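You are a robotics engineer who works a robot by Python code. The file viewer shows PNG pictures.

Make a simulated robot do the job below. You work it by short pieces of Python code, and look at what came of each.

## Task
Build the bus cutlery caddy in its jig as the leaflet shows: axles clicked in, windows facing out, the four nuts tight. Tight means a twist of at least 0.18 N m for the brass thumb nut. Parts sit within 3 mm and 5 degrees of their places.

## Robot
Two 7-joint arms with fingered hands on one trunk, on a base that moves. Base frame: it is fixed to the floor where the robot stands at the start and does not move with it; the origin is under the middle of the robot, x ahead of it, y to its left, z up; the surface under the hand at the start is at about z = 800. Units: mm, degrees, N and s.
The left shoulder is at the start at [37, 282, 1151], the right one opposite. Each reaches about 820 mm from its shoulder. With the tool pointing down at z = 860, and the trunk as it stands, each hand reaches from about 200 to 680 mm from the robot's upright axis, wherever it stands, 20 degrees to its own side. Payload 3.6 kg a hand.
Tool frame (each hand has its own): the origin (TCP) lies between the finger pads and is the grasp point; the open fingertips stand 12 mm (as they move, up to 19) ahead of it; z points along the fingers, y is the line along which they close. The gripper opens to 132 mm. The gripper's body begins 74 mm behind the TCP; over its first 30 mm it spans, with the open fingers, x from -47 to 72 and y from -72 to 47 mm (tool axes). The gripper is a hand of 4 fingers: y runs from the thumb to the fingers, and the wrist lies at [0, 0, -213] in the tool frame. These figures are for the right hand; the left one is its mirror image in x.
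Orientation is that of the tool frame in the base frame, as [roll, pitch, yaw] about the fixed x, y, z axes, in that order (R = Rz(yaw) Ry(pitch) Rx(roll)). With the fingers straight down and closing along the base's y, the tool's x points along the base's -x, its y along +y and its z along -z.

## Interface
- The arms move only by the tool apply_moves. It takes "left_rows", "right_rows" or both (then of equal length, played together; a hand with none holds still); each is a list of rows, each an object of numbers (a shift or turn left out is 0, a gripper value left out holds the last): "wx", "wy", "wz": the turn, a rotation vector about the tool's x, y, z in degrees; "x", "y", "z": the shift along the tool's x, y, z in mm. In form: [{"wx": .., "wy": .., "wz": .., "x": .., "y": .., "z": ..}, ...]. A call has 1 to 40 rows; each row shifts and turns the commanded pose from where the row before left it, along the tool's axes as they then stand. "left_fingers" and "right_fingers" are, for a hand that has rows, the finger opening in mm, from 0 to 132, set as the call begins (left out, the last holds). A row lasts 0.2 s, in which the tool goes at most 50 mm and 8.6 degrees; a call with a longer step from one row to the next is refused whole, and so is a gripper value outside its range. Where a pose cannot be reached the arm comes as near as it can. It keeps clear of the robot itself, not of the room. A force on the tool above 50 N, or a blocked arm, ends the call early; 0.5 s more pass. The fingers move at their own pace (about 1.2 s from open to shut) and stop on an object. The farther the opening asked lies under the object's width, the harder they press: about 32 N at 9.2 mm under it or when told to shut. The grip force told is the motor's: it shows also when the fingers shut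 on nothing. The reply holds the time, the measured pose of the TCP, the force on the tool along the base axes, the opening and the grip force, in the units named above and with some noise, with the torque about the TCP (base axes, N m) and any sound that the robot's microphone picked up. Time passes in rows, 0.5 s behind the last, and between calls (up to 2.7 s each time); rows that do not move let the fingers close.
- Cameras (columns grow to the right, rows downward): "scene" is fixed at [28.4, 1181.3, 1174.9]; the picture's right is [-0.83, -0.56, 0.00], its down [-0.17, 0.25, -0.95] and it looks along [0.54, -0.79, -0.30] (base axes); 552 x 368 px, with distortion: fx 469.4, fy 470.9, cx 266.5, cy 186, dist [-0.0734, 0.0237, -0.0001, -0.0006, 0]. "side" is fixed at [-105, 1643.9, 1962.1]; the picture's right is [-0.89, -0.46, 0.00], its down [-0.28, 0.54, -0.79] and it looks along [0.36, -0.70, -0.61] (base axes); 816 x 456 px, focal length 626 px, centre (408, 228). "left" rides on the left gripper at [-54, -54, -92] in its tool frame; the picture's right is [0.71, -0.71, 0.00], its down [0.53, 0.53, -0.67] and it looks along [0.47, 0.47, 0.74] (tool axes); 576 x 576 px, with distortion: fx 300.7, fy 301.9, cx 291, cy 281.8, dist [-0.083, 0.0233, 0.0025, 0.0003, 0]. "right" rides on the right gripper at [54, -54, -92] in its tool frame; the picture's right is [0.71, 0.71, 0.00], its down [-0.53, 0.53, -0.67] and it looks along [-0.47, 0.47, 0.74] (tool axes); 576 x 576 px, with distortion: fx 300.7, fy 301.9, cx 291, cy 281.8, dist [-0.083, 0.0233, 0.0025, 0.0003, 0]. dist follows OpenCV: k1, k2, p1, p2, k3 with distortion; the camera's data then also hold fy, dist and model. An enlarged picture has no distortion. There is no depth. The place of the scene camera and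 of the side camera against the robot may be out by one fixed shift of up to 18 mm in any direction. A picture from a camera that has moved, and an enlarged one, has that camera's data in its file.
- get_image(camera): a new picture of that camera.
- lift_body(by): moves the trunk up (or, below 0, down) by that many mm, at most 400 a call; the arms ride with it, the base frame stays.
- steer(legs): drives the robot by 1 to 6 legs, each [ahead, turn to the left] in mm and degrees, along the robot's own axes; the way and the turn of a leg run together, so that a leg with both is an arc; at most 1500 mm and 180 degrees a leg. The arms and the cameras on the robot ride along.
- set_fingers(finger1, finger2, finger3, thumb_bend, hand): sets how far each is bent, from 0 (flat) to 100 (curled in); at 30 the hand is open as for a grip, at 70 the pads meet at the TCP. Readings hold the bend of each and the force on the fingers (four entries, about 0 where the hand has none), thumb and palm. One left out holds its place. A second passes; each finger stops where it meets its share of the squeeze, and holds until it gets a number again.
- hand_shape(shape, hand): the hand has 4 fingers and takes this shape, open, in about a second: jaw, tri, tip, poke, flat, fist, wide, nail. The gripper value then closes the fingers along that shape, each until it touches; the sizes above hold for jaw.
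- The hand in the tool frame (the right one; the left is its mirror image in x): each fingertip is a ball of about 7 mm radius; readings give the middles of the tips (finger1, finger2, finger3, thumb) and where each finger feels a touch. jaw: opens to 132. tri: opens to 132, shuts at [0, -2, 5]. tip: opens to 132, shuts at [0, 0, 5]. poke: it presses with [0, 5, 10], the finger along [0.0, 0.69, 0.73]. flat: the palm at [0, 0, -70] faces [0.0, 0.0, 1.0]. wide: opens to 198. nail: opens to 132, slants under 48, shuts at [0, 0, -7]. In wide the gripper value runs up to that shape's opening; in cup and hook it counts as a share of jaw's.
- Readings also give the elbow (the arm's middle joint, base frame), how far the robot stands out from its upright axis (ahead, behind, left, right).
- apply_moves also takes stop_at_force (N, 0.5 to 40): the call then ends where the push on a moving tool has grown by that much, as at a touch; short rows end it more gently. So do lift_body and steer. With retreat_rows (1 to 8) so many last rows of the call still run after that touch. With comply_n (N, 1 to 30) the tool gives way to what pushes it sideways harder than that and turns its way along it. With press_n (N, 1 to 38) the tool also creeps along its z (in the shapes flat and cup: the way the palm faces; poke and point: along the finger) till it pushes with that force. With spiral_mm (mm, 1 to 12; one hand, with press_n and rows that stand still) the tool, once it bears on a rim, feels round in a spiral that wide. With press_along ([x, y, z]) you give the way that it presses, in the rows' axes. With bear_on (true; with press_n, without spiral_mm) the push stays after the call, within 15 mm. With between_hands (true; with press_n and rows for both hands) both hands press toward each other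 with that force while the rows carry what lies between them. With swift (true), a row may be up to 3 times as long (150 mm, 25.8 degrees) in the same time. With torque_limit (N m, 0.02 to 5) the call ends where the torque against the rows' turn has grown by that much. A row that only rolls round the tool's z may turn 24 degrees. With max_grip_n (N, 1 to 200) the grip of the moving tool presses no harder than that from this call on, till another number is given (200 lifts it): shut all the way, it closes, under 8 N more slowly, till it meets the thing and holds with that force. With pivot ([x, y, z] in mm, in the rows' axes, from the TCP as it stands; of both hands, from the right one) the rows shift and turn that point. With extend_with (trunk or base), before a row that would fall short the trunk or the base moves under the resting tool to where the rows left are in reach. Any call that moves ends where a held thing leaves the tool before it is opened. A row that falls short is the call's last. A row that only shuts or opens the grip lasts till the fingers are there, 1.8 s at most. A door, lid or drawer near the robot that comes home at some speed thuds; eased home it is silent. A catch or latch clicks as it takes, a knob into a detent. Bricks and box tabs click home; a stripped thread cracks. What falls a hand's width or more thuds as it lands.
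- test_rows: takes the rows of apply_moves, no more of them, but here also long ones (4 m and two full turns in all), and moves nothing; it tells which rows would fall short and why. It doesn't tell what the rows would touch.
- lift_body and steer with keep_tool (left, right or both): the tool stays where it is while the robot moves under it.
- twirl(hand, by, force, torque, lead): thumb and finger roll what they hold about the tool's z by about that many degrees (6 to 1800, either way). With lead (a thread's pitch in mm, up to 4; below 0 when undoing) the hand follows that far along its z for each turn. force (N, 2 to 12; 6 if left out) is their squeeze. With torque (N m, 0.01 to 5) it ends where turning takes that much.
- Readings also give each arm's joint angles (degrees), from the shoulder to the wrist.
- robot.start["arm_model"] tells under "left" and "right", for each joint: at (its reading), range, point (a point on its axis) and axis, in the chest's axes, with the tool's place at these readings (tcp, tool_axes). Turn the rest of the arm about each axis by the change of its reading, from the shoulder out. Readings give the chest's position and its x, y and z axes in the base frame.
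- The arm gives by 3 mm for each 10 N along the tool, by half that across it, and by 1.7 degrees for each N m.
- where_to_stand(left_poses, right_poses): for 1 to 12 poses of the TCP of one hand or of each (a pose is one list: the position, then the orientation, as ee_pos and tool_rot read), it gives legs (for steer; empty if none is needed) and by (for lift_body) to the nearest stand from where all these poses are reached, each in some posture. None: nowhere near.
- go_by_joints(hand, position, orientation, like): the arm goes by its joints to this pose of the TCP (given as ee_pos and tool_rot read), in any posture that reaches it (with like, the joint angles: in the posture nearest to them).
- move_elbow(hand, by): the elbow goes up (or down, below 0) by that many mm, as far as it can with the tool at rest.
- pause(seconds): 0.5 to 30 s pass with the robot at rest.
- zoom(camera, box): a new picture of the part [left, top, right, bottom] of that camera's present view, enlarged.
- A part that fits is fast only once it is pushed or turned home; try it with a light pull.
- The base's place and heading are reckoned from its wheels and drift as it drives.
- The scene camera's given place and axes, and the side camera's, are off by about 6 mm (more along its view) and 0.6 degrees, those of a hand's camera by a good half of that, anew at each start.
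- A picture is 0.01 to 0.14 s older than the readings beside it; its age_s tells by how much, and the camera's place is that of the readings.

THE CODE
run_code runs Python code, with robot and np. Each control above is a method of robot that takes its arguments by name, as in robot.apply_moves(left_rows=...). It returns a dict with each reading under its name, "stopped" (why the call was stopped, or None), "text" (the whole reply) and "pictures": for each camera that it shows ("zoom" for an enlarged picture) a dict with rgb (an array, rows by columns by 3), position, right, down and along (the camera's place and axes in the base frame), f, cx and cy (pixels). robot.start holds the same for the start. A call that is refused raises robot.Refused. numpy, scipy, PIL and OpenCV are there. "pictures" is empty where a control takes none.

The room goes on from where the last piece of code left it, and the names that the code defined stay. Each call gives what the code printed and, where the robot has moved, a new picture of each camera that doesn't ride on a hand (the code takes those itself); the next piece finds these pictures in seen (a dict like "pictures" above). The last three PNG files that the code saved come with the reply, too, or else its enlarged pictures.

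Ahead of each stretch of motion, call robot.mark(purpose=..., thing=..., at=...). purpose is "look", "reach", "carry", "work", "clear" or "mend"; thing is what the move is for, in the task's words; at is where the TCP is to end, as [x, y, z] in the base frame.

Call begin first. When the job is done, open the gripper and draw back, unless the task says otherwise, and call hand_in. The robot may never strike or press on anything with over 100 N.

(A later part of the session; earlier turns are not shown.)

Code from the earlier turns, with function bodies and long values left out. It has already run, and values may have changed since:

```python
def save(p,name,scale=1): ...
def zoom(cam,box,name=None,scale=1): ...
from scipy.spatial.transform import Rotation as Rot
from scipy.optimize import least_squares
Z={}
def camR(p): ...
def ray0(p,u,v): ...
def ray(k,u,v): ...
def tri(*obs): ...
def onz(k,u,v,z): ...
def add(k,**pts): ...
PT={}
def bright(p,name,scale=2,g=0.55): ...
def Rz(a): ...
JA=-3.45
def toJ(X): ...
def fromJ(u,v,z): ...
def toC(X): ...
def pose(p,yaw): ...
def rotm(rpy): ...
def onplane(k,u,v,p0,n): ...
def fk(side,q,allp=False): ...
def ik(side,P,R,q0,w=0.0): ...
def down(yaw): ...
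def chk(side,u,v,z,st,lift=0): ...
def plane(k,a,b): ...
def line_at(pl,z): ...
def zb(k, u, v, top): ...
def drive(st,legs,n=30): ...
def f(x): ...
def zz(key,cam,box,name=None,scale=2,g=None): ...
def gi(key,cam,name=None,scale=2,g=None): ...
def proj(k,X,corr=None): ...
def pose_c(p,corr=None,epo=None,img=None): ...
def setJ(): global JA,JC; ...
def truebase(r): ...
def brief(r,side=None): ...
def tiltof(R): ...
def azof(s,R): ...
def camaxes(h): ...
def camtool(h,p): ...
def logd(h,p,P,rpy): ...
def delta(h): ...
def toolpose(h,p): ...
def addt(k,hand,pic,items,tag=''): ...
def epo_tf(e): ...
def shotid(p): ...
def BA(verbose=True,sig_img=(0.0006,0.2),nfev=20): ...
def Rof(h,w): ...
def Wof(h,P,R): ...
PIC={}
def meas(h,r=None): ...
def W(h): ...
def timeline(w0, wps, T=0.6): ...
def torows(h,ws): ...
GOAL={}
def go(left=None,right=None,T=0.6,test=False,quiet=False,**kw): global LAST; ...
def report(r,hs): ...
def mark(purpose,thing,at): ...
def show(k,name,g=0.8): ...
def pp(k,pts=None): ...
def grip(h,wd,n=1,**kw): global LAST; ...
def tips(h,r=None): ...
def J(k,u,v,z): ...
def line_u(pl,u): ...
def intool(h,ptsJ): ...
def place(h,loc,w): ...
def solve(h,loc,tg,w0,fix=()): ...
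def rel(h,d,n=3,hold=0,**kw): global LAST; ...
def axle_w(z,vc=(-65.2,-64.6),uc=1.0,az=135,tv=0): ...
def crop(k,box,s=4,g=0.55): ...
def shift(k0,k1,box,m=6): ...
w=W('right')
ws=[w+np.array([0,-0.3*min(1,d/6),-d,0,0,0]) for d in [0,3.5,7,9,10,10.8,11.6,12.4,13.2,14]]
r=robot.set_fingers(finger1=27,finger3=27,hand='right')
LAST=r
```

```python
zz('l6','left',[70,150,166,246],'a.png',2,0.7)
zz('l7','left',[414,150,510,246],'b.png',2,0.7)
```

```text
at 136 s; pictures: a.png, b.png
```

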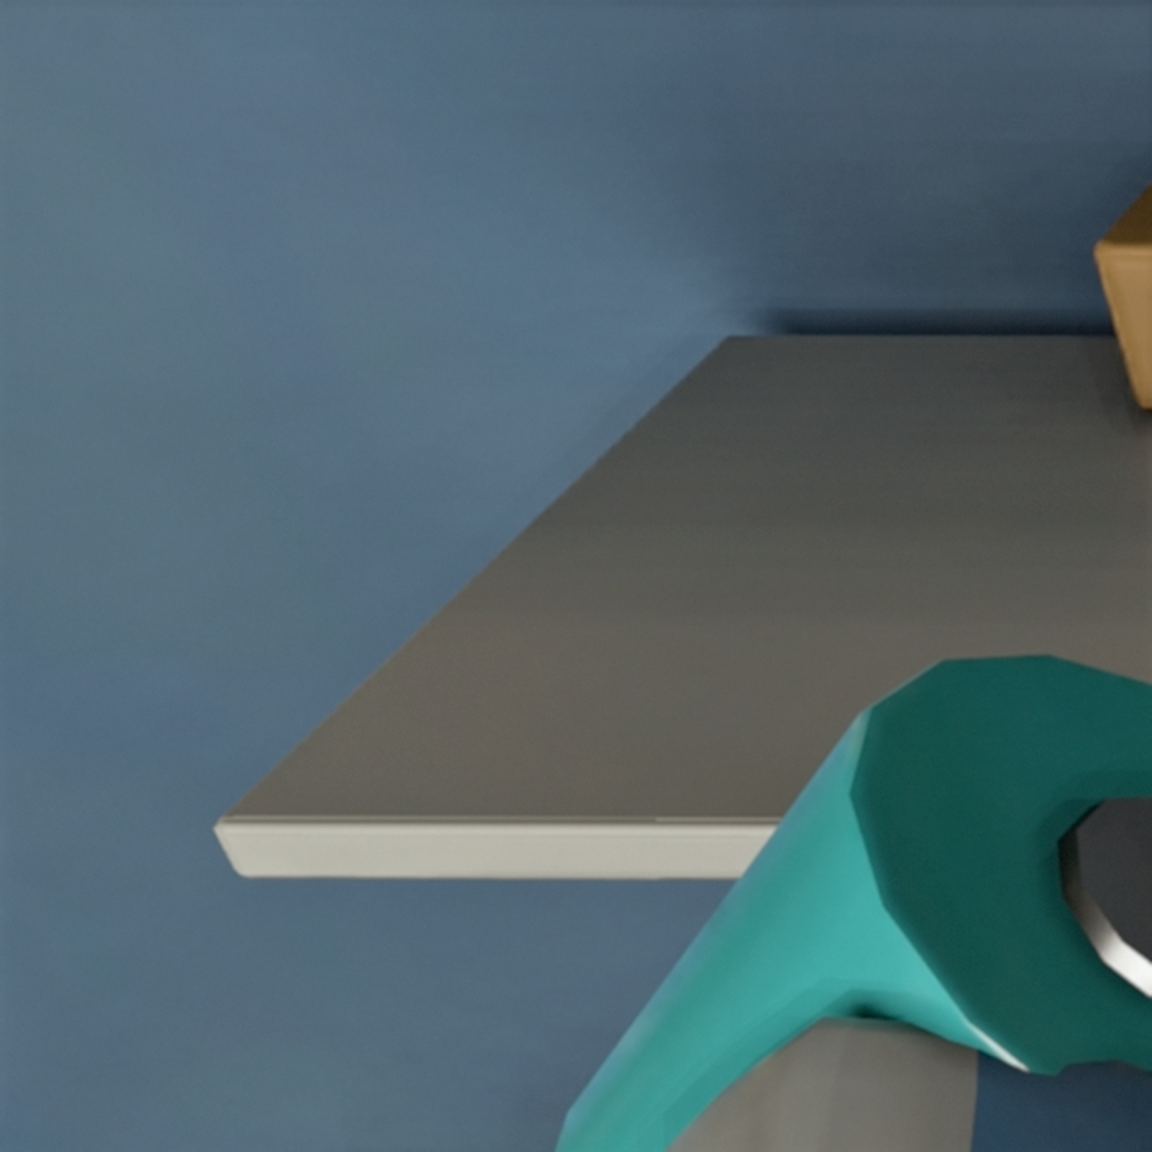

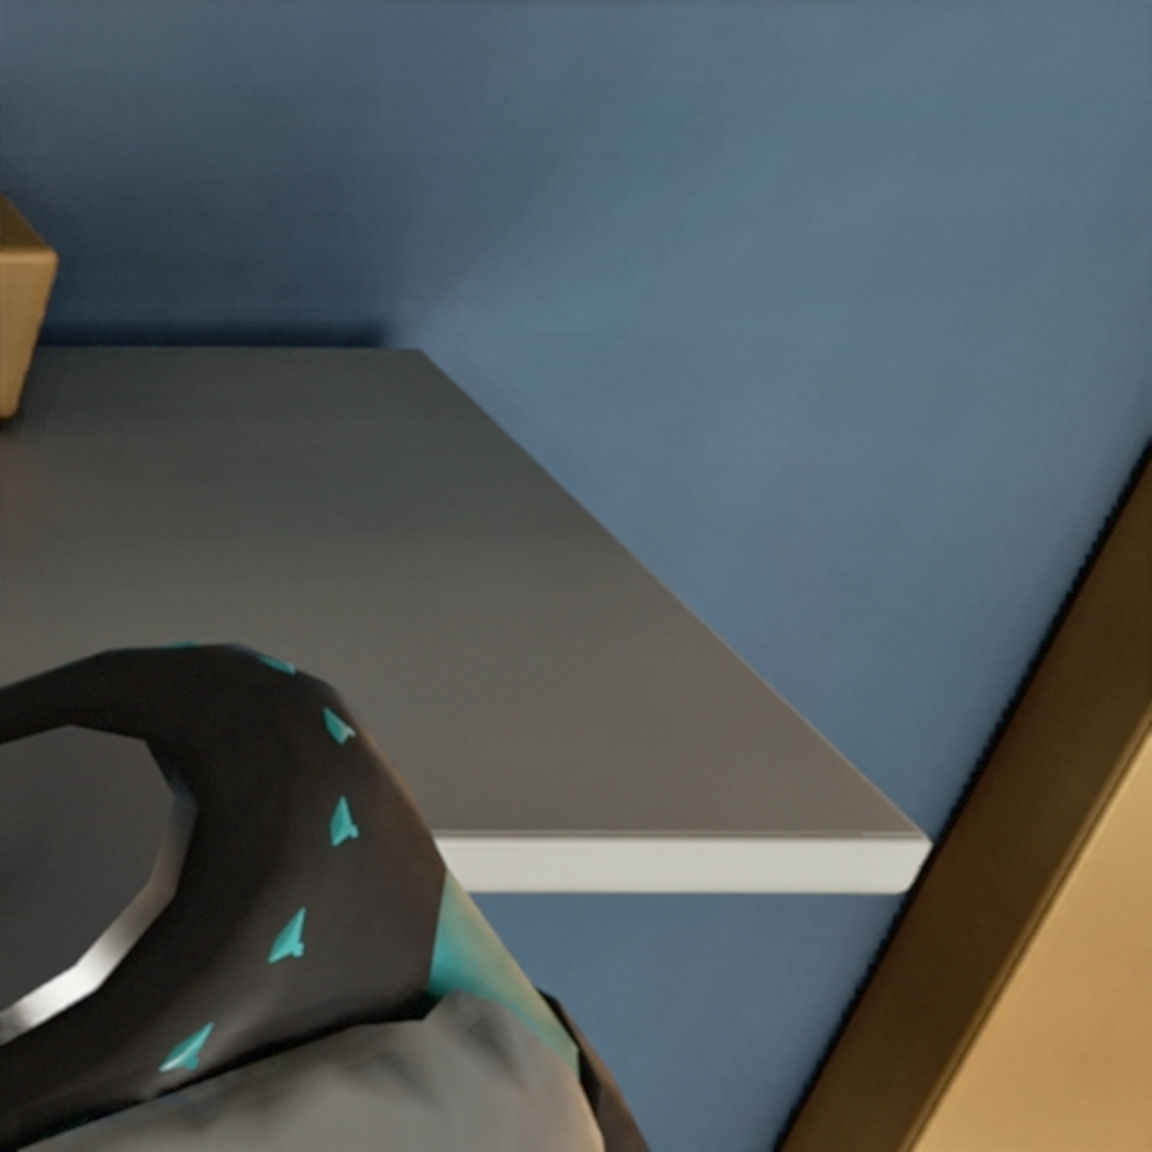

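```python
b1,b2=J('l6',727,335,803.5),J('l7',421,350,803.5); print(b1,b2,np.linalg.norm(b1-b2))
for z in (857,858,859):
    t1,t2=J('l6',212,824,z),J('l7',935,839,z); print(t1,t2,np.linalg.norm(t1-t2),J('l6',238,878,z),J('l7',908,893,z))
print(W('left')); print(PT)
```

```text
[ -4.14 402.75 803.5 ] [ -4.69 197.58 803.5 ] 205.17267220976274
[ -5.5  404.59 857.  ] [ -5.87 195.61 857.  ] 208.98156677771073 [ -8.28 404.71 857.  ] [ -8.67 195.54 857.  ]
[ -4.93 403.79 858.  ] [ -5.3 196.4 858. ] 207.39044866062062 [ -7.7  403.91 858.  ] [ -8.08 196.33 858.  ]
[ -4.36 403.   859.  ] [ -4.73 197.2  859.  ] 205.7993305435305 [ -7.11 403.11 859.  ] [ -7.49 197.13 859.  ]
[ -6.44 299.88 893.94   0.08   0.1    0.23]
{'J1': array([510.42, 181.66, 811.4 ]), 'J2': array([378.67, 190.28, 811.4 ]), 'J3': array([396.59, 466.14, 811.54]), 'J4': array([528.39, 457.31, 811.49]), 'N1': array([579.5 , 323.61, 811.33]), 'N2': array([598.77, 775.16, 811.33]), 'N4': array([402.26, 762.76, 811.23]), 'S1': array([704.15, 452.31, 941.51]), 'S2': array([623.86, 455.98, 941.5 ]), 'S4': array([718.86, 662.7 , 941.46]), 'S3': array([636.89, 668.28, 941.52]), 'RH1': array([669.4 ,  28.77, 820.17]), 'RH2': array([587.84,  33.52, 820.19]), 'RH3': array([599.75, 243.74, 807.13]), 'RH4': array([681.62, 239.15, 807.23]), 'DC1': array([ 806.58, -155.89,  818.78]), 'DC2': array([ 700.41, -149.09,  818.75]), 'DC3': array([715.79,  89.21, 818.71]), 'DC4': array([823.05,  82.15, 818.73]), 'N3': array([547.33, 769.15, 811.31]), 'B2': array([363.95, 179.49, 810.43]), 'B1': array([522.62, 169.04, 810.43]), 'P2': array([400.34, 214.53, 820.15]), 'P1': array([491.36, 207.91, 820.12]), 'E1a': array([440.96,  56.95, 858.27]), 'E1b': array([445.85, 130.93, 858.24]), 'U1b': array([371.01, 135.7 , 846.47]), 'E2a': array([434.34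, -42.54, 858.29]), 'E2b': array([439.09,  30.95, 858.41]), 'U1a': array([366.19,  62.04, 846.28]), 'U2a': array([359.33, -37.61, 846.27]), 'U2b': array([364.35,  36.02, 846.25]), 'G1a': array([ 428.54, -123.47,  839.32]), 'G1b': array([430.84, -86.58, 839.39]), 'G2b': array([356.66, -81.72, 839.48]), 'B3': array([383.22, 478.74, 810.44]), 'P3': array([414.89, 439.45, 820.05]), 'W2a': array([461.63, 522.51, 858.2 ]), 'W2b': array([474.7 , 725.27, 858.31]), 'W3a': array([526.7 , 517.91, 846.11]), 'G2a': array([ 352.54, -115.65,  839.4 ]), 'D1b': array([540.65, 125.15, 917.56]), 'D1a': array([536.14,  50.33, 917.55]), 'D2b': array([534.32,  24.4 , 917.55]), 'D2a': array([529.25, -49.72, 917.56]), 'W1b': array([410.29, 729.12, 858.19]), 'W1a': array([396.41, 526.7 , 858.25]), 'W3b': array([539.62, 720.98, 846.26]), 'W4b': array([599.83, 716.52, 846.26]), 'W4a': array([586.02, 514.41, 846.25]), 'B4': array([542.29, 468.44, 810.37]), 'P4': array([505.99, 433.76, 820.16]), 'RibA': array([699.12, 532.11, 826.4 ]), 'Nt3': array([715.09, 624.08, 813.91]), 'Ax1': array([851.56, 196.27, 818.03]), 'T1': array([487.61, 213.92, 963.07]), 'T2': array([406.2 , 219.79, 963.07]), 'T4': array([503.49, 425.19, 963.02]), 'T3': array([421.7 , 430.95, 963.13]), 'K1': array([870.57, 177.24, 799.78]), 'K2': array([730.43, 185.78, 801.8 ])}
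at 136 s; pictures: none, as the robot has not moved
```

```python
_azof=azof
def azof(s,R):
    a=_azof(s,R); c=GOAL[s][3]
    return (a-c+180)%360-180+c
GOAL['right']=np.array([0,-66,849,405.,0,0]); GOAL['left']=np.array([-6,300,893,0,0,0.])
wl=W('left'); wr=W('right'); print(wl,wr)
mark('reach','lower long wall',(-5.2,300.1,857))
r=go(left=[((wl[0]+1.2,wl[1]+0.3,wl[2]-35.8,-0.13,0,0),40)],right=[((wr[0],wr[1],930,405),90),((wr[0],wr[1],1000,405),120),((3,-90,1012,403),120)])
r=robot.hand_shape(shape='jaw',hand='right'); LAST=r; report(r,['right','left'])
show(PIC['left'],'a.png',0.7)
```

```text
[ -6.44 299.88 893.94   0.08   0.1    0.23] [ -0.26 -66.27 849.25 405.08   0.29   0.01]
t 138.8 stopped None
left W[ -4.55 300.21 856.46   0.07   0.07   0.32] err[ 0.69  0.03 -1.67  0.2   0.07  0.32] F[ 0.01 -0.2  -0.4 ] M[-0.01  0.02 -0.04] w 33.0 g 0.0 q[  50   45  -88  105 -125   66   21]
right W[   3.48  -90.77 1013.65  403.18   -0.37   -0.13] err[ 0.48 -0.77  1.65  0.18 -0.37 -0.13] F[-0.35 -0.72  0.3 ] M[ 0.01 -0.03  0.03] w 110.2 g 0.2 q[  80   52 -103  138   65  -68 -150]
left joints allow a turn about the tool's z of: [230.0, -190.0]
right joints allow a turn about the tool's z of: [350.0, -70.0]
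t 139.7 stopped None
right W[   3.47  -90.71 1013.35  403.18   -0.35   -0.09] err[ 0.47 -0.71  1.35  0.18 -0.35 -0.09] F[ 0.23 -0.49  0.1 ] M[-0.01  0.01 -0.01] w 131.6 g 0.0 q[  80   52 -103  138   65  -68 -149]
left W[ -4.5  300.45 856.63   0.08   0.06   0.31] err[ 0.74  0.27 -1.51  0.21  0.06  0.31] F[-0.17 -0.41  0.7 ] M[0.02 0.02 0.02] w 33.0 g 0.1 q[  50   45  -88  105 -125   66   21]
at 140 s; pictures: scene, side, a.png
```

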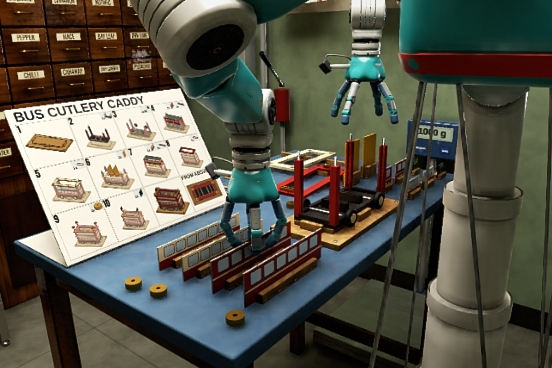

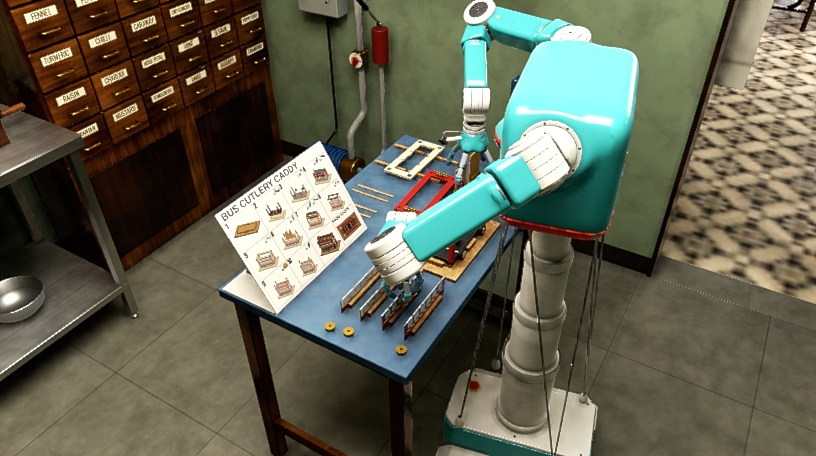

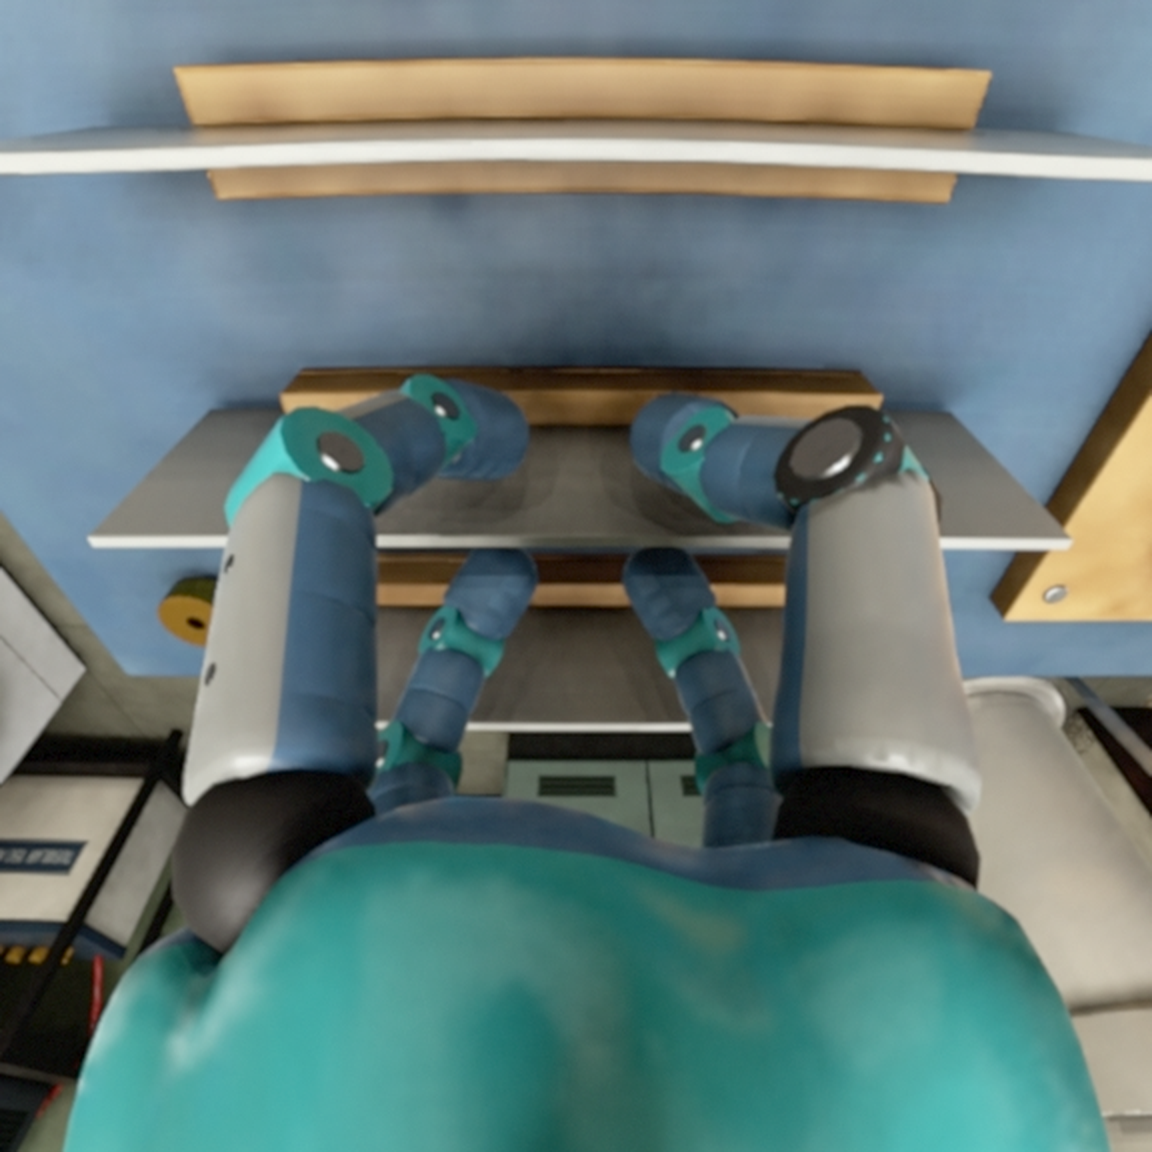

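```python
zz('l8','left',[30,190,126,286],None); zz('l9','left',[450,190,546,286],None)
wl=W('left')
r=go(left=[(tuple(wl),40)],right=[((5,-190,1008,380),150),((5,-229.5,960,362),130),((5,-229.5,895,360),100)],left_fingers=0,right_fingers=33,max_grip_n=25)
tips('left')
show(PIC['left'],'a.png',0.7); show(PIC['right'],'b.png',0.7)
```

```text
t 142.5 stopped None
left W[ -4.87 300.35 856.33   0.05   0.14   0.29] err[-0.37 -0.09 -0.3  -0.03  0.08 -0.02] F[ 0.31 -0.08 -1.2 ] M[-0.    0.07 -0.06] w 4.7 g 25.1 q[  50   45  -88  105 -125   66   21]
right W[   4.22 -230.3   892.25  359.94    0.19    0.25] err[-0.78 -0.8  -2.75 -0.06  0.19  0.25] F[-0.8  -0.05 -0.1 ] M[ 0.03  0.01 -0.04] w 32.6 g 0.0 q[  55   70 -108  129   43  -55 -125]
left joints allow a turn about the tool's z of: [230.0, -190.0]
right joints allow a turn about the tool's z of: [360.0, -80.0]
tips [[-8.3, -0.1, 5.4], [-0.5, 6.6, 4.0], [8.0, -0.1, 4.8], [0.3, -7.5, 3.7]] forces [23.6, 25.3, 25.7, 0.0, 23.5, 0.0] bend [70.0, 70.0, 70.0, 68.0] {'left_touch': [[-4.9, 2.9, 7.2], [-2.2, 4.5, 5.9], [4.3, -1.8, 6.1], [2.6, -3.9, 3.7]]}
at 142 s; pictures: scene, side, a.png, b.png
```

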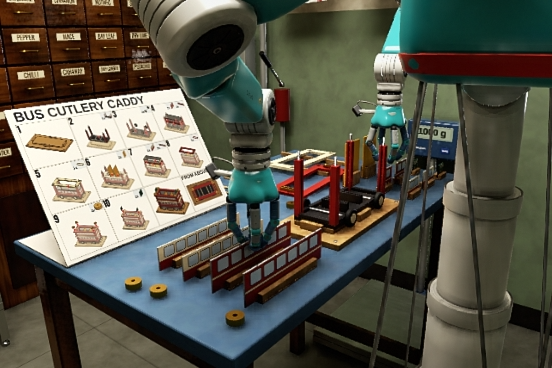

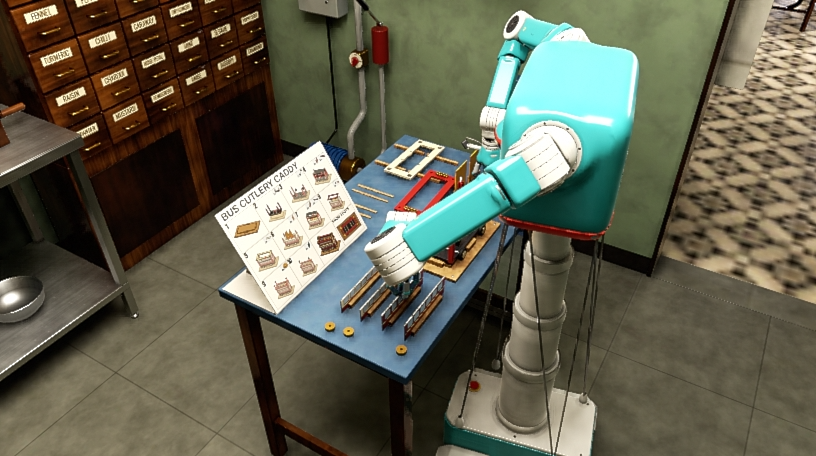

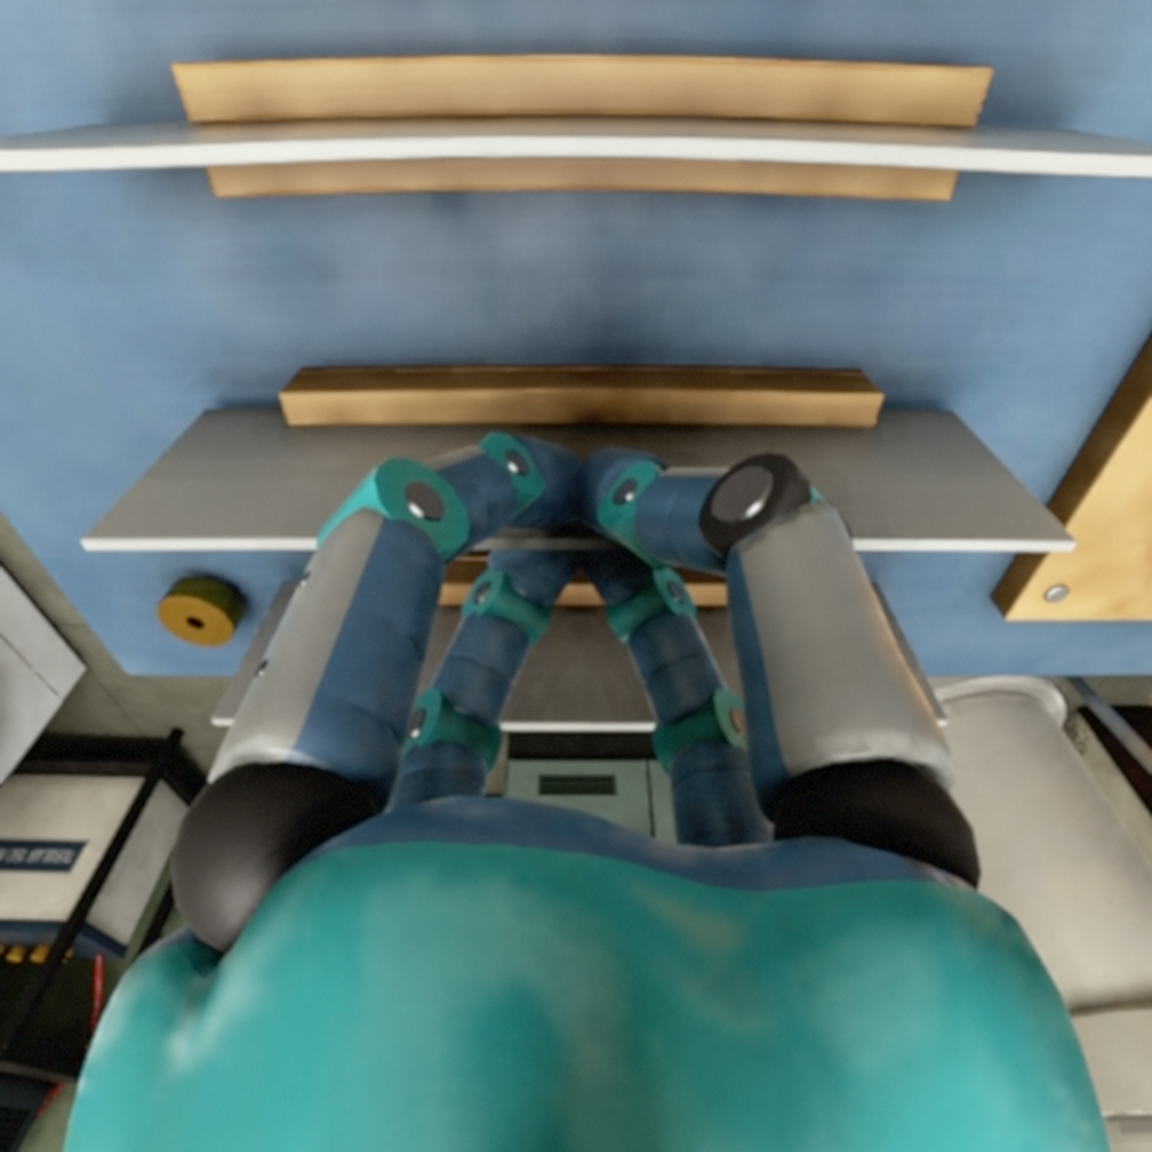

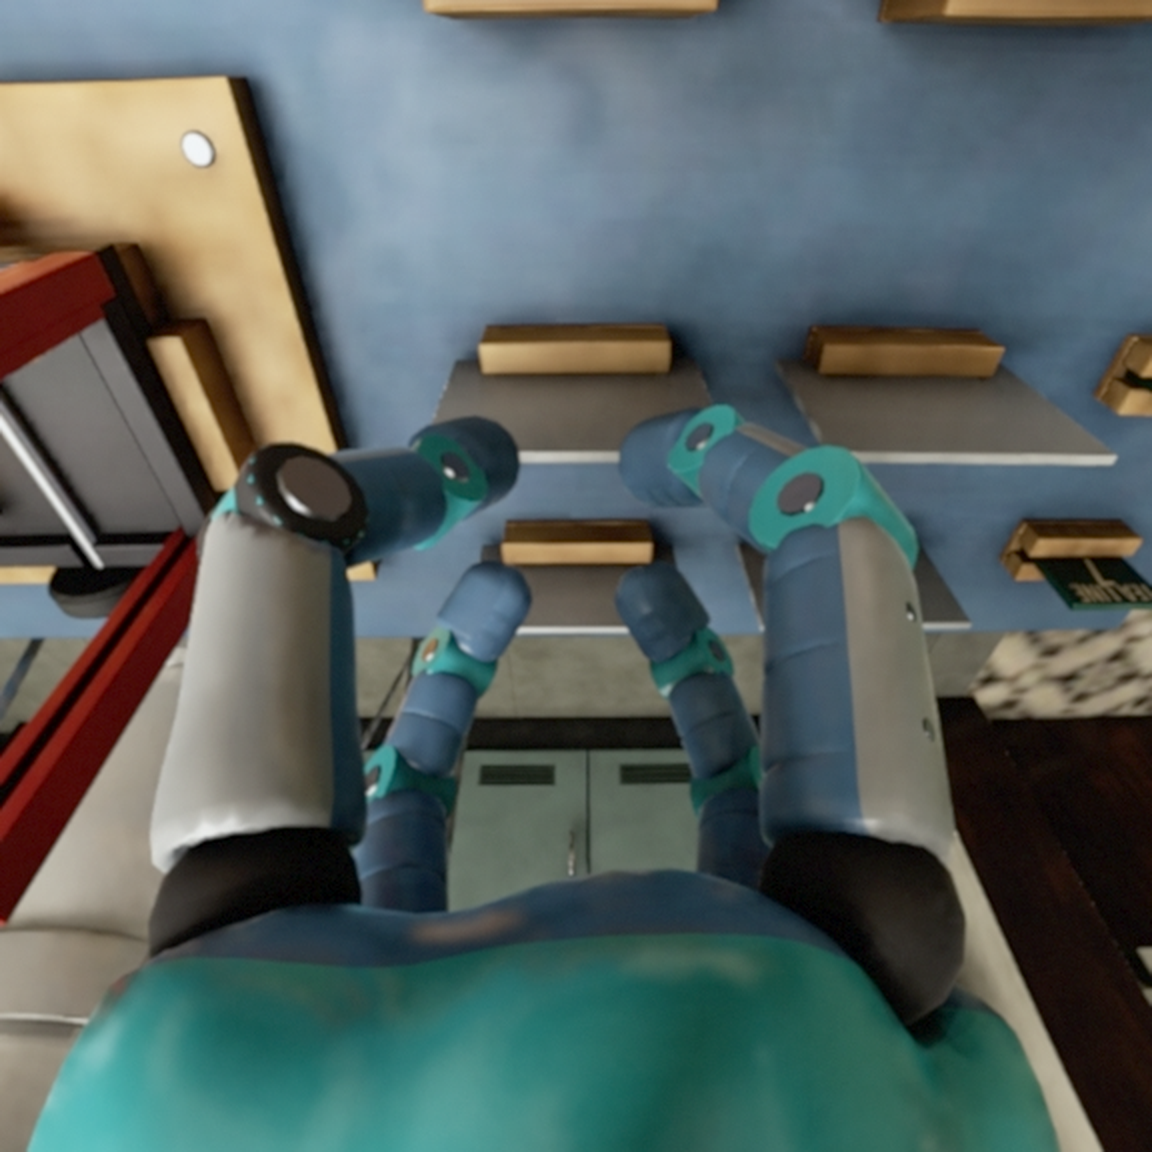

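```python
wl=W('left')
path=[((wl[0],wl[1],885,wl[3],wl[4],wl[5]),60),((wl[0],wl[1],935,0),130),((10,255,1036,-65),150),((40.5,20,1036,-168),150),((40.5,-1,1023,-180),60)]
go(left=path,test=True)
mark('carry','lower long wall',(40.5,-1,888))
r=go(left=path); tips('left')
show(PIC['left'],'a.png',0.7)
```

```text
31 rows
every row is in reach
left fingertips at the last pose, as now bent (base frame): [[487.0, 314.0, 1018.0], [497.0, 314.0, 1019.0], [498.0, 324.0, 1018.0], [488.0, 325.0, 1019.0]]
t 149.1 stopped None
left W[  39.04   -2.13 1022.85 -179.94   -0.2    -0.11] err[-1.46 -1.13 -0.15  0.06 -0.2  -0.11] F[-0.74  0.55 -0.8 ] M[0.02 0.   0.  ] w 5.0 g 25.0 q[  88    2  -88   85  -96   76 -137]
left joints allow a turn about the tool's z of: [30.0, -320.0]
tips [[-8.3, -0.1, 5.4], [-0.5, 6.6, 4.0], [8.0, -0.1, 4.8], [0.3, -7.5, 3.7]] forces [28.4, 30.8, 27.9, 0.0, 26.4, 0.0] bend [70.0, 70.0, 70.0, 68.0] {'left_touch': [[-6.0, 2.6, 8.3], [-1.6, 4.5, 7.6], [4.4, -2.1, 6.2], [2.2, -5.3, 4.4]]}
at 149 s; pictures: scene, side, a.png
```

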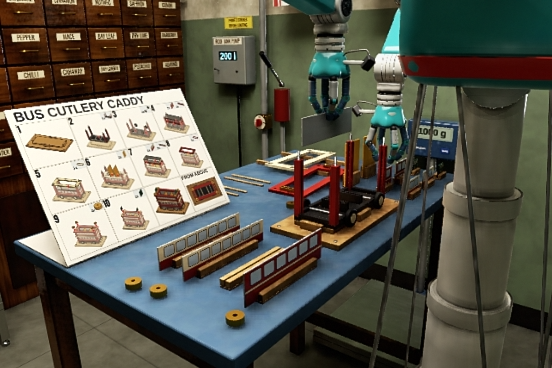

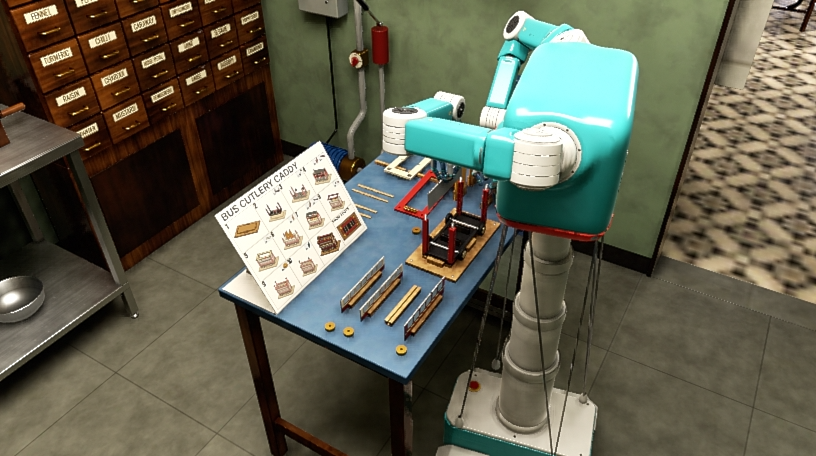

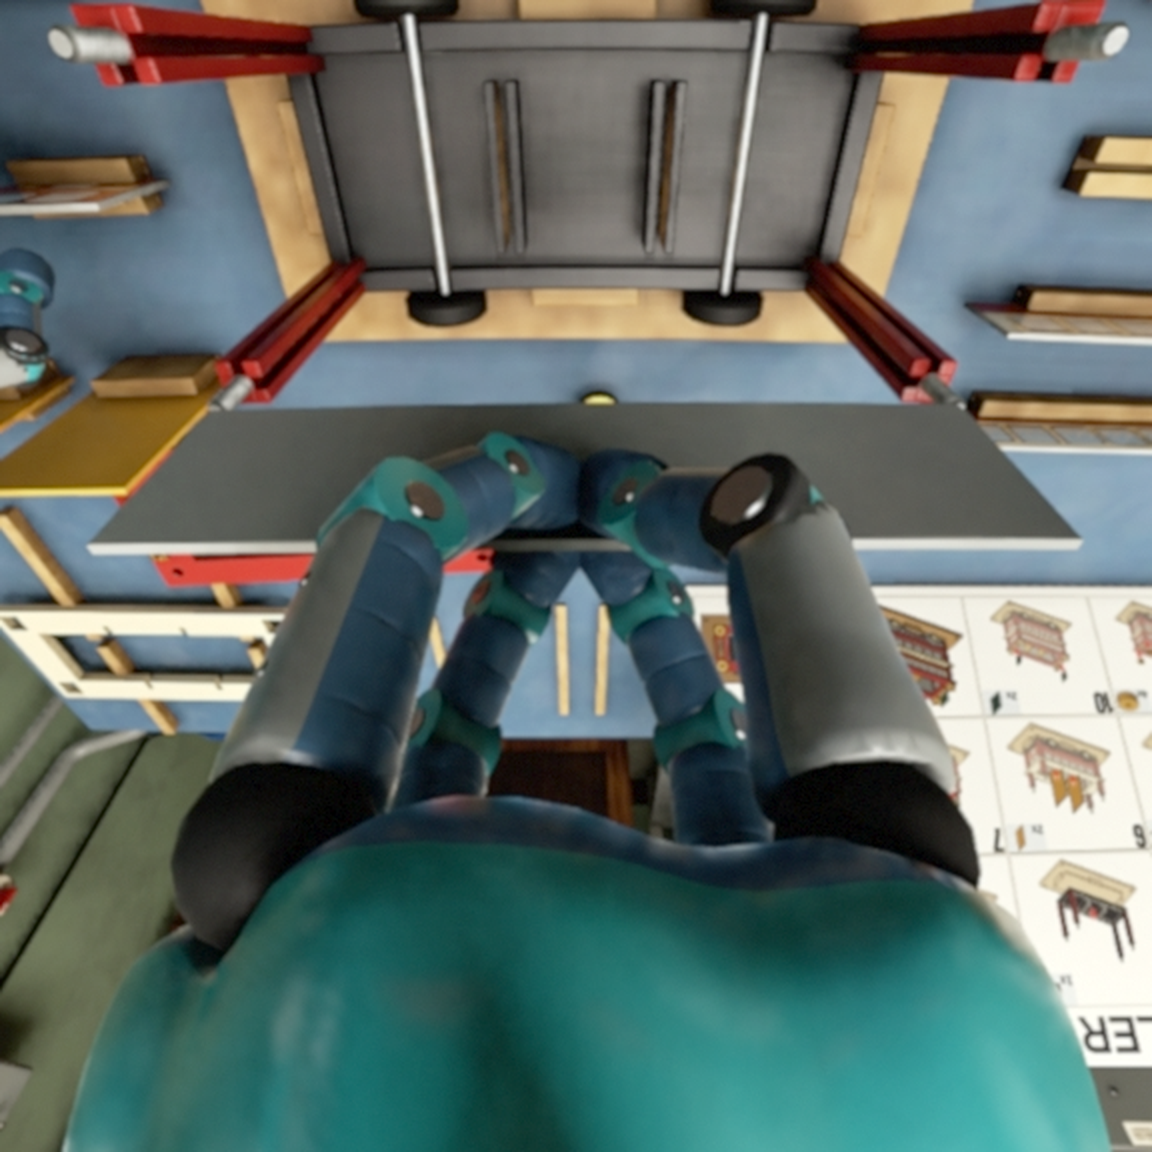

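```python
zz('l10','left',[36,165,156,285],'a.png',2,0.7)
zz('l11','left',[430,165,550,285],'b.png',2,0.7)
zz('h48','scene',[285,100,375,185],'c.png',2,0.7)
```

```text
at 149 s; pictures: a.png, b.png, c.png
```

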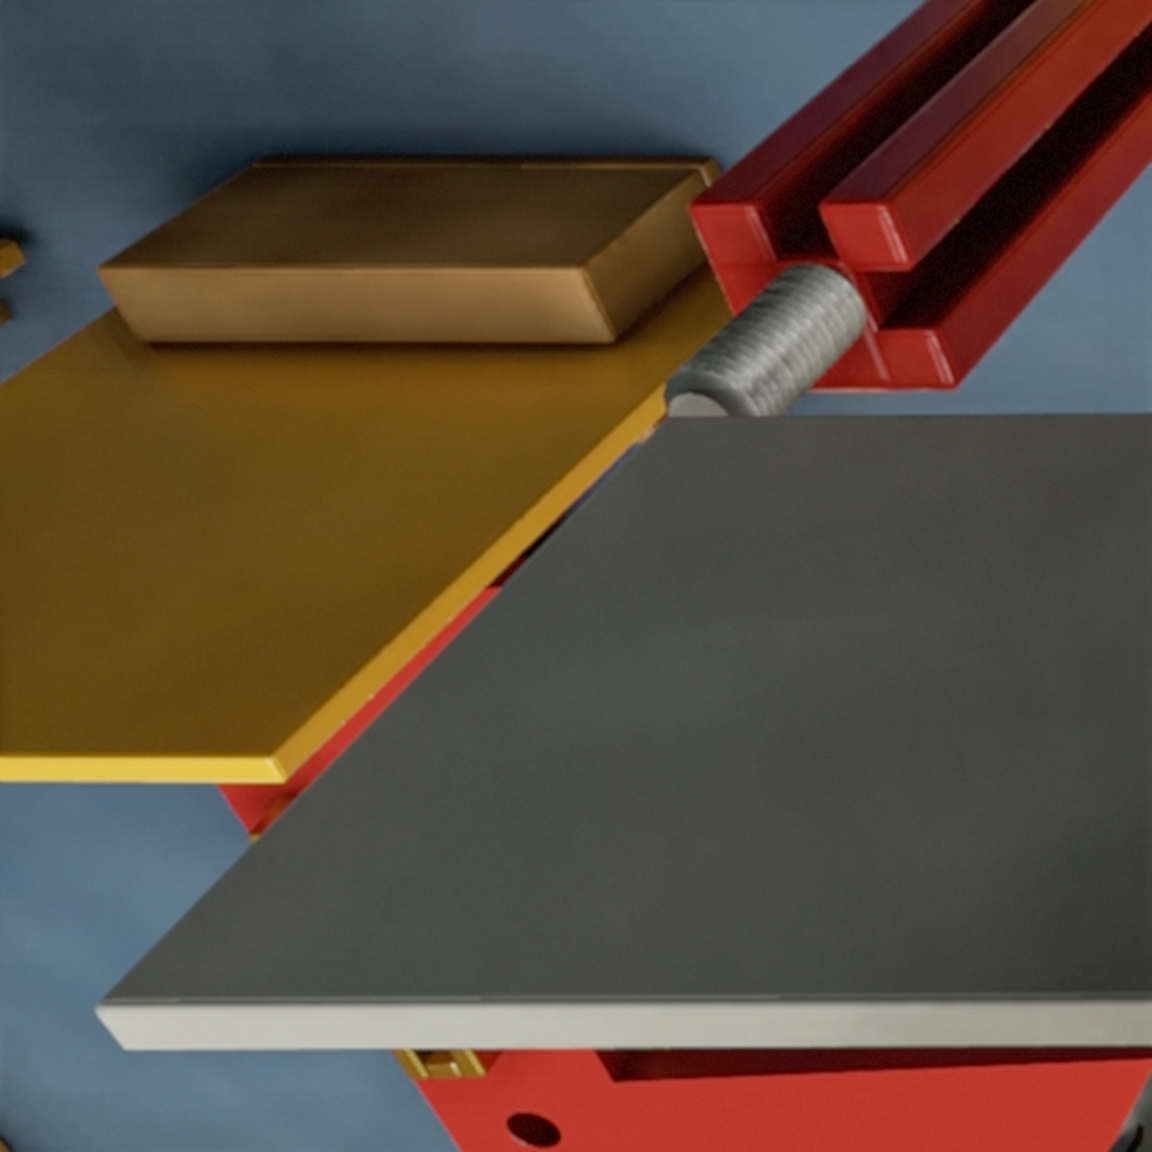

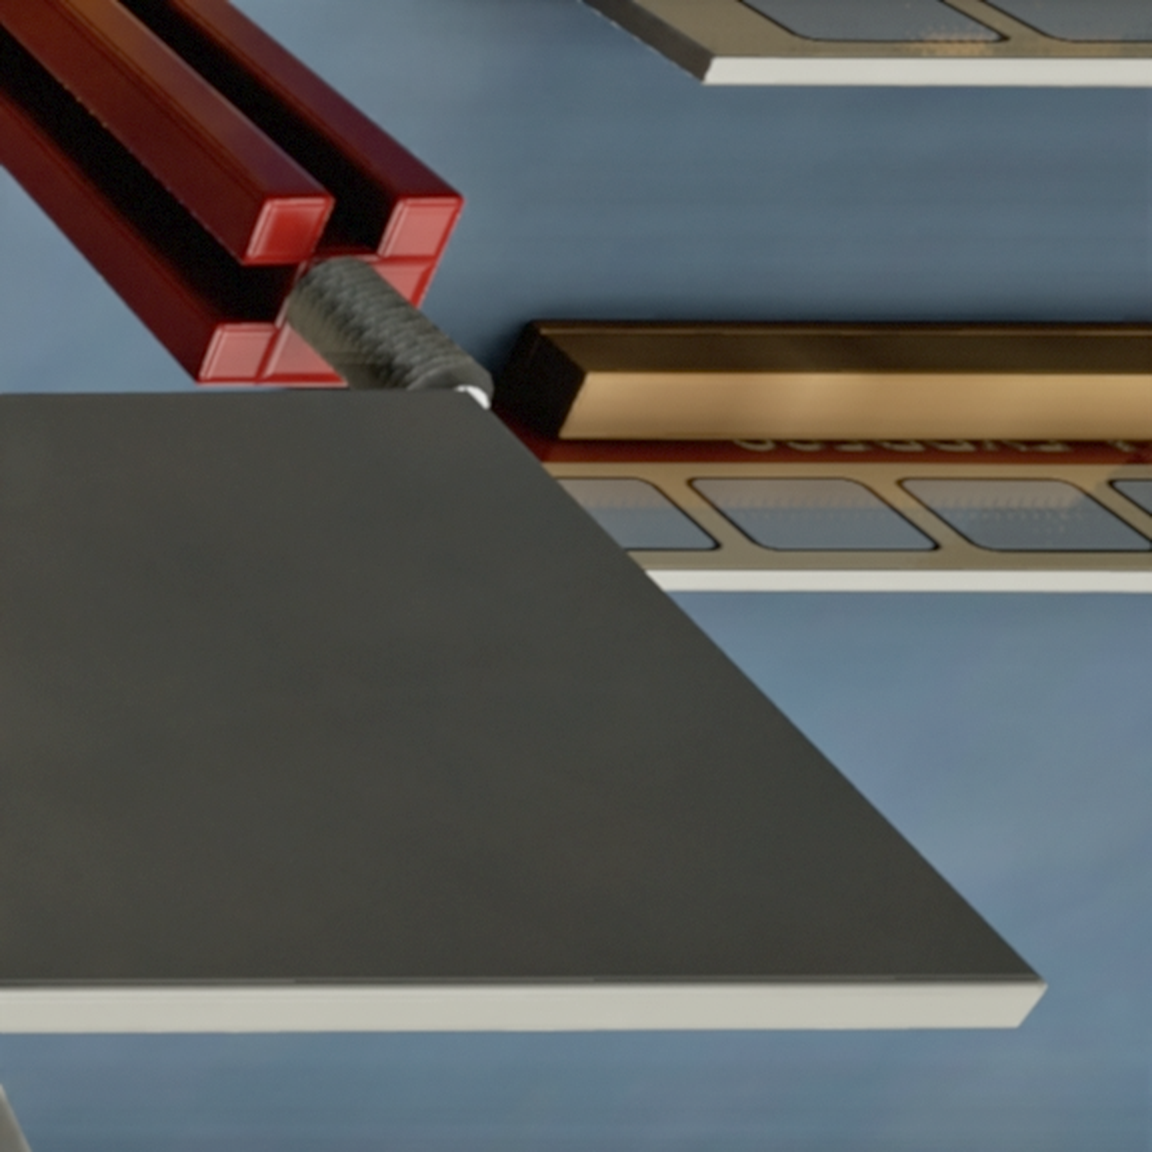

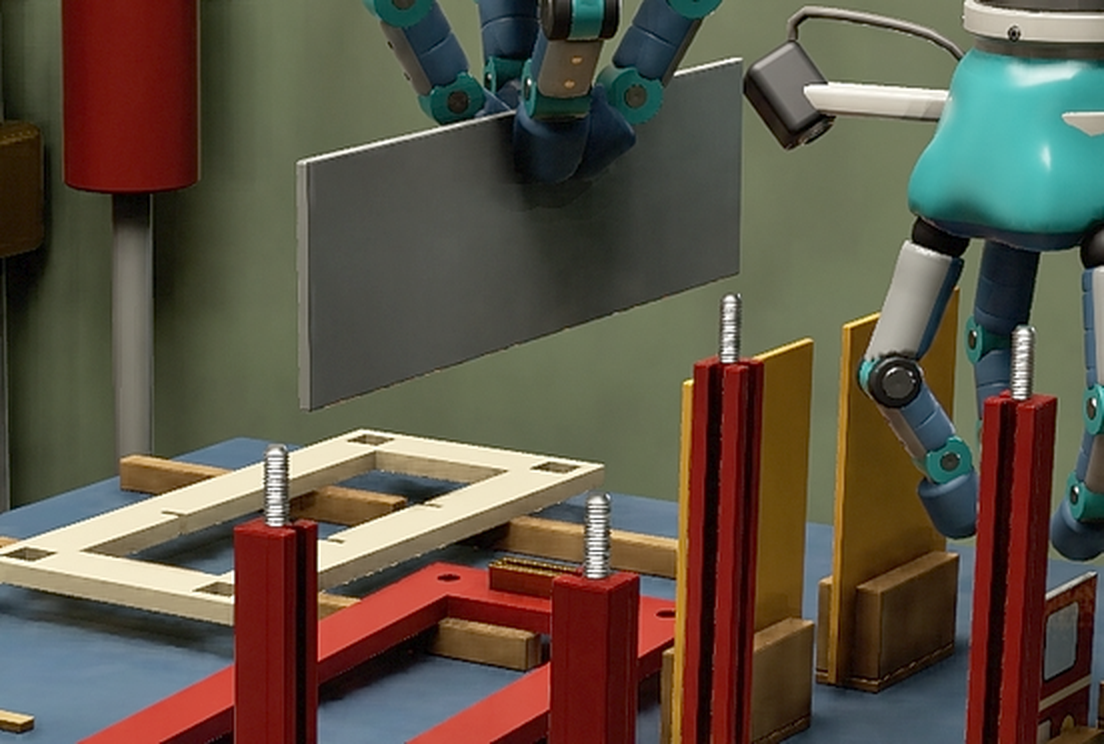

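```python
for p in [(692,205),(757,206),(820,203),(892,204),(912,268),(838,268),(938,328),(958,389),(878,328)]: print(p,J('l10',*p,944).round(2))
for p in [(262,198),(334,198),(312,262),(243,264),(397,198),(465,197),(215,324),(196,382),(278,324)]: print(p,J('l11',*p,944).round(2))
def Rj(rv): return Rot.from_rotvec(np.radians(rv)).as_matrix()
def fitbody(obs,x0,extra=None,free=None):
    # obs: (key,(px,py),model point (or function of extras)); x0: u,v,z,rx,ry,rz in J
    ne=0 if extra is None else len(extra)
    def pts(x,m):
        m=m(x[6:]) if callable(m) else np.array(m,float); return x[:3]+Rj(x[3:6])@m
    def f(x):
        r=[proj(k,fromJ(*pts(x,m)))-np.array(p) for k,p,m in obs]
        return np.r_[np.ravel(r),[] if free is None else (x[:6]-np.array(x0))*np.array(free)]
    s=least_squares(f,np.r_[x0,extra if ne else []]); return s.x,f(s.x)[:2*len(obs)].reshape(-1,2)
for L in (203,204,205):
    obs=[('l10',(670,418),lambda e:np.array([-1.5,-L/2,0])),('l11',(468,390),lambda e:np.array([-1.5,L/2,0])),('l10',(93,1004),lambda e:np.array([-1.5,-L/2,e[0]])),('l11',(1050,982),lambda e:np.array([-1.5,L/2,e[0]]))]
    x,res=fitbody(obs,[40,0,968,0,0,0],[55.5]); print(L,x.round(2),res.round(1).ravel())
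    for n,p,m in [('b-',(738,273),[-1.5,-L/2,0]),('b+',(311,410),[-1.5,L/2,0]),('t-',(741,60),[-1.5,-L/2,x[6]]),('t+',(308,162),[-1.5,L/2,x[6]])]: print(n,p,proj('h48',fromJ(*(x[:3]+Rj(x[3:6])@np.array(m)))).round(1))
pp('h48')
```

```text
(692, 205) [  36.21 -114.49  944.  ]
(757, 206) [  36.27 -110.04  944.  ]
(820, 203) [  36.04 -105.62  944.  ]
(892, 204) [  36.1  -100.69  944.  ]
(912, 268) [  40.69 -100.98  944.  ]
(838, 268) [  40.7  -106.16  944.  ]
(938, 328) [  45.14 -100.74  944.  ]
(958, 389) [  49.81 -100.96  944.  ]
(878, 328) [  45.15 -105.02  944.  ]
(262, 198) [ 35.21  99.22 944.  ]
(334, 198) [ 35.2  104.17 944.  ]
(312, 262) [ 39.77 104.46 944.  ]
(243, 264) [ 39.92  99.7  944.  ]
(397, 198) [ 35.19 108.49 944.  ]
(465, 197) [ 35.1  113.14 944.  ]
(215, 324) [ 44.36  99.38 944.  ]
(196, 382) [ 48.79  99.65 944.  ]
(278, 324) [ 44.35 103.86 944.  ]
203 [ 38.13  -2.14 972.11   0.4    1.12   0.86  55.13] [ 0.2 -0.2  0.3  0.2 -0.2  0.2 -0.2 -0.2]
b- (738, 273) [736.8 267.5]
b+ (311, 410) [310.7 402.9]
t- (741, 60) [741.4  54.6]
t+ (308, 162) [308.8 155.7]
204 [ 38.49  -2.14 971.39   0.4    1.12   0.86  55.41] [ 0.2 -0.2  0.3  0.2 -0.2  0.2 -0.2 -0.2]
b- (738, 273) [736.4 269.8]
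b+ (311, 410) [308.2 406.2]
t- (741, 60) [741.  56.]
t+ (308, 162) [306.2 157.9]
205 [ 38.85  -2.15 970.68   0.4    1.12   0.86  55.68] [ 0.2 -0.2  0.3  0.2 -0.2  0.2 -0.2 -0.2]
b- (738, 273) [735.9 272.1]
b+ (311, 410) [305.6 409.5]
t- (741, 60) [740.5  57.4]
t+ (308, 162) [303.6 160.1]
h48 {'RH1': [448, 577], 'RH2': [666, 614], 'DC1': [363, 430], 'DC2': [604, 465], 'DC3': [234, 604], 'E1a': [1092, 574], 'E1b': [981, 629], 'D1b': [687, 383], 'D1a': [807, 340], 'D2b': [847, 325], 'D2a': [955, 287], 'T1': [732, 295], 'T2': [1021, 329], 'T4': [267, 445], 'T3': [585, 493], 'K2': [33, 720]}
at 149 s; pictures: none, as the robot has not moved
```

```python
SU,SV=40.8,105.93
def pc(su,sv,a,b): return [su*SU+a,sv*SV+b,0]   # post top corner in the chassis frame (origin: middle, post-top level)
def fitch(obs,x0=(0,0,945,0,0,0)):
    x,res=fitbody(obs,list(x0),free=[0,0,0,100,100,0]); print('chassis',x.round(2),'res',res.round(0).ravel()); return x
def handfor(h,xc,xg):
    P,R=toolpose(h,Z[PIC[h]]); Pj=toJ(P); Rjh=Rz(-JA)@R
    D=Rj(xg[3:6])@Rj(xc[3:6]).T
    return Wof(h,fromJ(*(xg[:3]+D@(Pj-xc[:3]))),Rz(JA)@D@Rjh)
def inch(xch,p,rz=0): return np.r_[xch[:3]+Rj(xch[3:6])@np.array(p,float),xch[3],xch[4],xch[5]+rz]
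o=[('l10',(692,205),pc(1,-1,-6.8,-6.8)),('l10',(757,206),pc(1,-1,-6.8,-2.25)),('l10',(820,203),pc(1,-1,-6.8,2.25)),('l10',(892,204),pc(1,-1,-6.8,6.8)),('l10',(912,268),pc(1,-1,-2.25,6.8)),('l10',(938,328),pc(1,-1,2.25,6.8)),('l10',(958,389),pc(1,-1,6.8,6.8)),
 ('l11',(262,198),pc(1,1,-6.8,-6.8)),('l11',(334,198),pc(1,1,-6.8,-2.25)),('l11',(397,198),pc(1,1,-6.8,2.25)),('l11',(465,197),pc(1,1,-6.8,6.8)),('l11',(243,264),pc(1,1,-2.25,-6.8)),('l11',(215,324),pc(1,1,2.25,-6.8)),('l11',(196,382),pc(1,1,6.8,-6.8))]
xch=fitch(o)
L=204.3
obs=[('l10',(670,418),lambda e:np.array([-1.5,-L/2,0])),('l11',(468,390),lambda e:np.array([-1.5,L/2,0])),('l10',(93,1004),lambda e:np.array([-1.5,-L/2,e[0]])),('l11',(1050,982),lambda e:np.array([-1.5,L/2,e[0]]))]
xw,res=fitbody(obs,[40,0,968,0,0,0],[55.5]); print(xw.round(2))
wt=handfor('left',xw,inch(xch,[SU,0,21.0])); print(W('left'),wt,wt-W('left'))
def tohand(h,x):   # body pose -> tool frame
    P,R=toolpose(h,Z[PIC[h]]); Rjh=Rz(-JA)@R; return Rjh.T@(x[:3]-toJ(P)),Rjh.T@Rj(x[3:6])
def fromhand(h,b):
    P,R=toolpose(h,Z[PIC[h]]); Rjh=Rz(-JA)@R; return np.r_[toJ(P)+Rjh@b[0],np.degrees(Rot.from_matrix(Rjh@b[1]).as_rotvec())]
HB=tohand('left',xw)
w0=W('left')
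r=go(left=[((wt[0],wt[1],w0[2]-1.5,*wt[3:]),20),(tuple(wt),15)],T=0.4)
zz('l12','left',[36,165,156,285],'a.png',2,0.7)
zz('l13','left',[430,165,550,285],'b.png',2,0.7)
zz('h49','scene',[285,100,375,185],'c.png',2,0.7)
```

```text
chassis [  0.91  -0.88 945.78   0.    -0.     0.26] res [-2. -1. -0. -2.  3.  1. -3. -0.  2.  0. -1.  1.  2.  0.  3. -0. -2. -0.  1. -0.  0.  1. -3. -2.  1. -0. -3.  2.]
[ 38.6   -2.14 971.18   0.4    1.12   0.86  55.49]
[  39.04   -2.13 1022.85 -179.94   -0.2    -0.11] [  41.14   -0.33 1018.45 -180.54   -1.32    0.29] [ 2.1   1.8  -4.4  -0.6  -1.12  0.41]
t 150.4 stopped None
left W[  40.79   -1.74 1019.34 -180.95   -1.1     0.35] err[-0.35 -1.41  0.89 -0.41  0.22  0.06] F[-0.43  0.47 -1.3 ] M[ 0.01  0.   -0.01] w 5.0 g 25.1 q[  87    2  -88   86  -97   75 -137]
left joints allow a turn about the tool's z of: [30.0, -320.0]
at 150 s; pictures: scene, side, a.png, b.png, c.png
```

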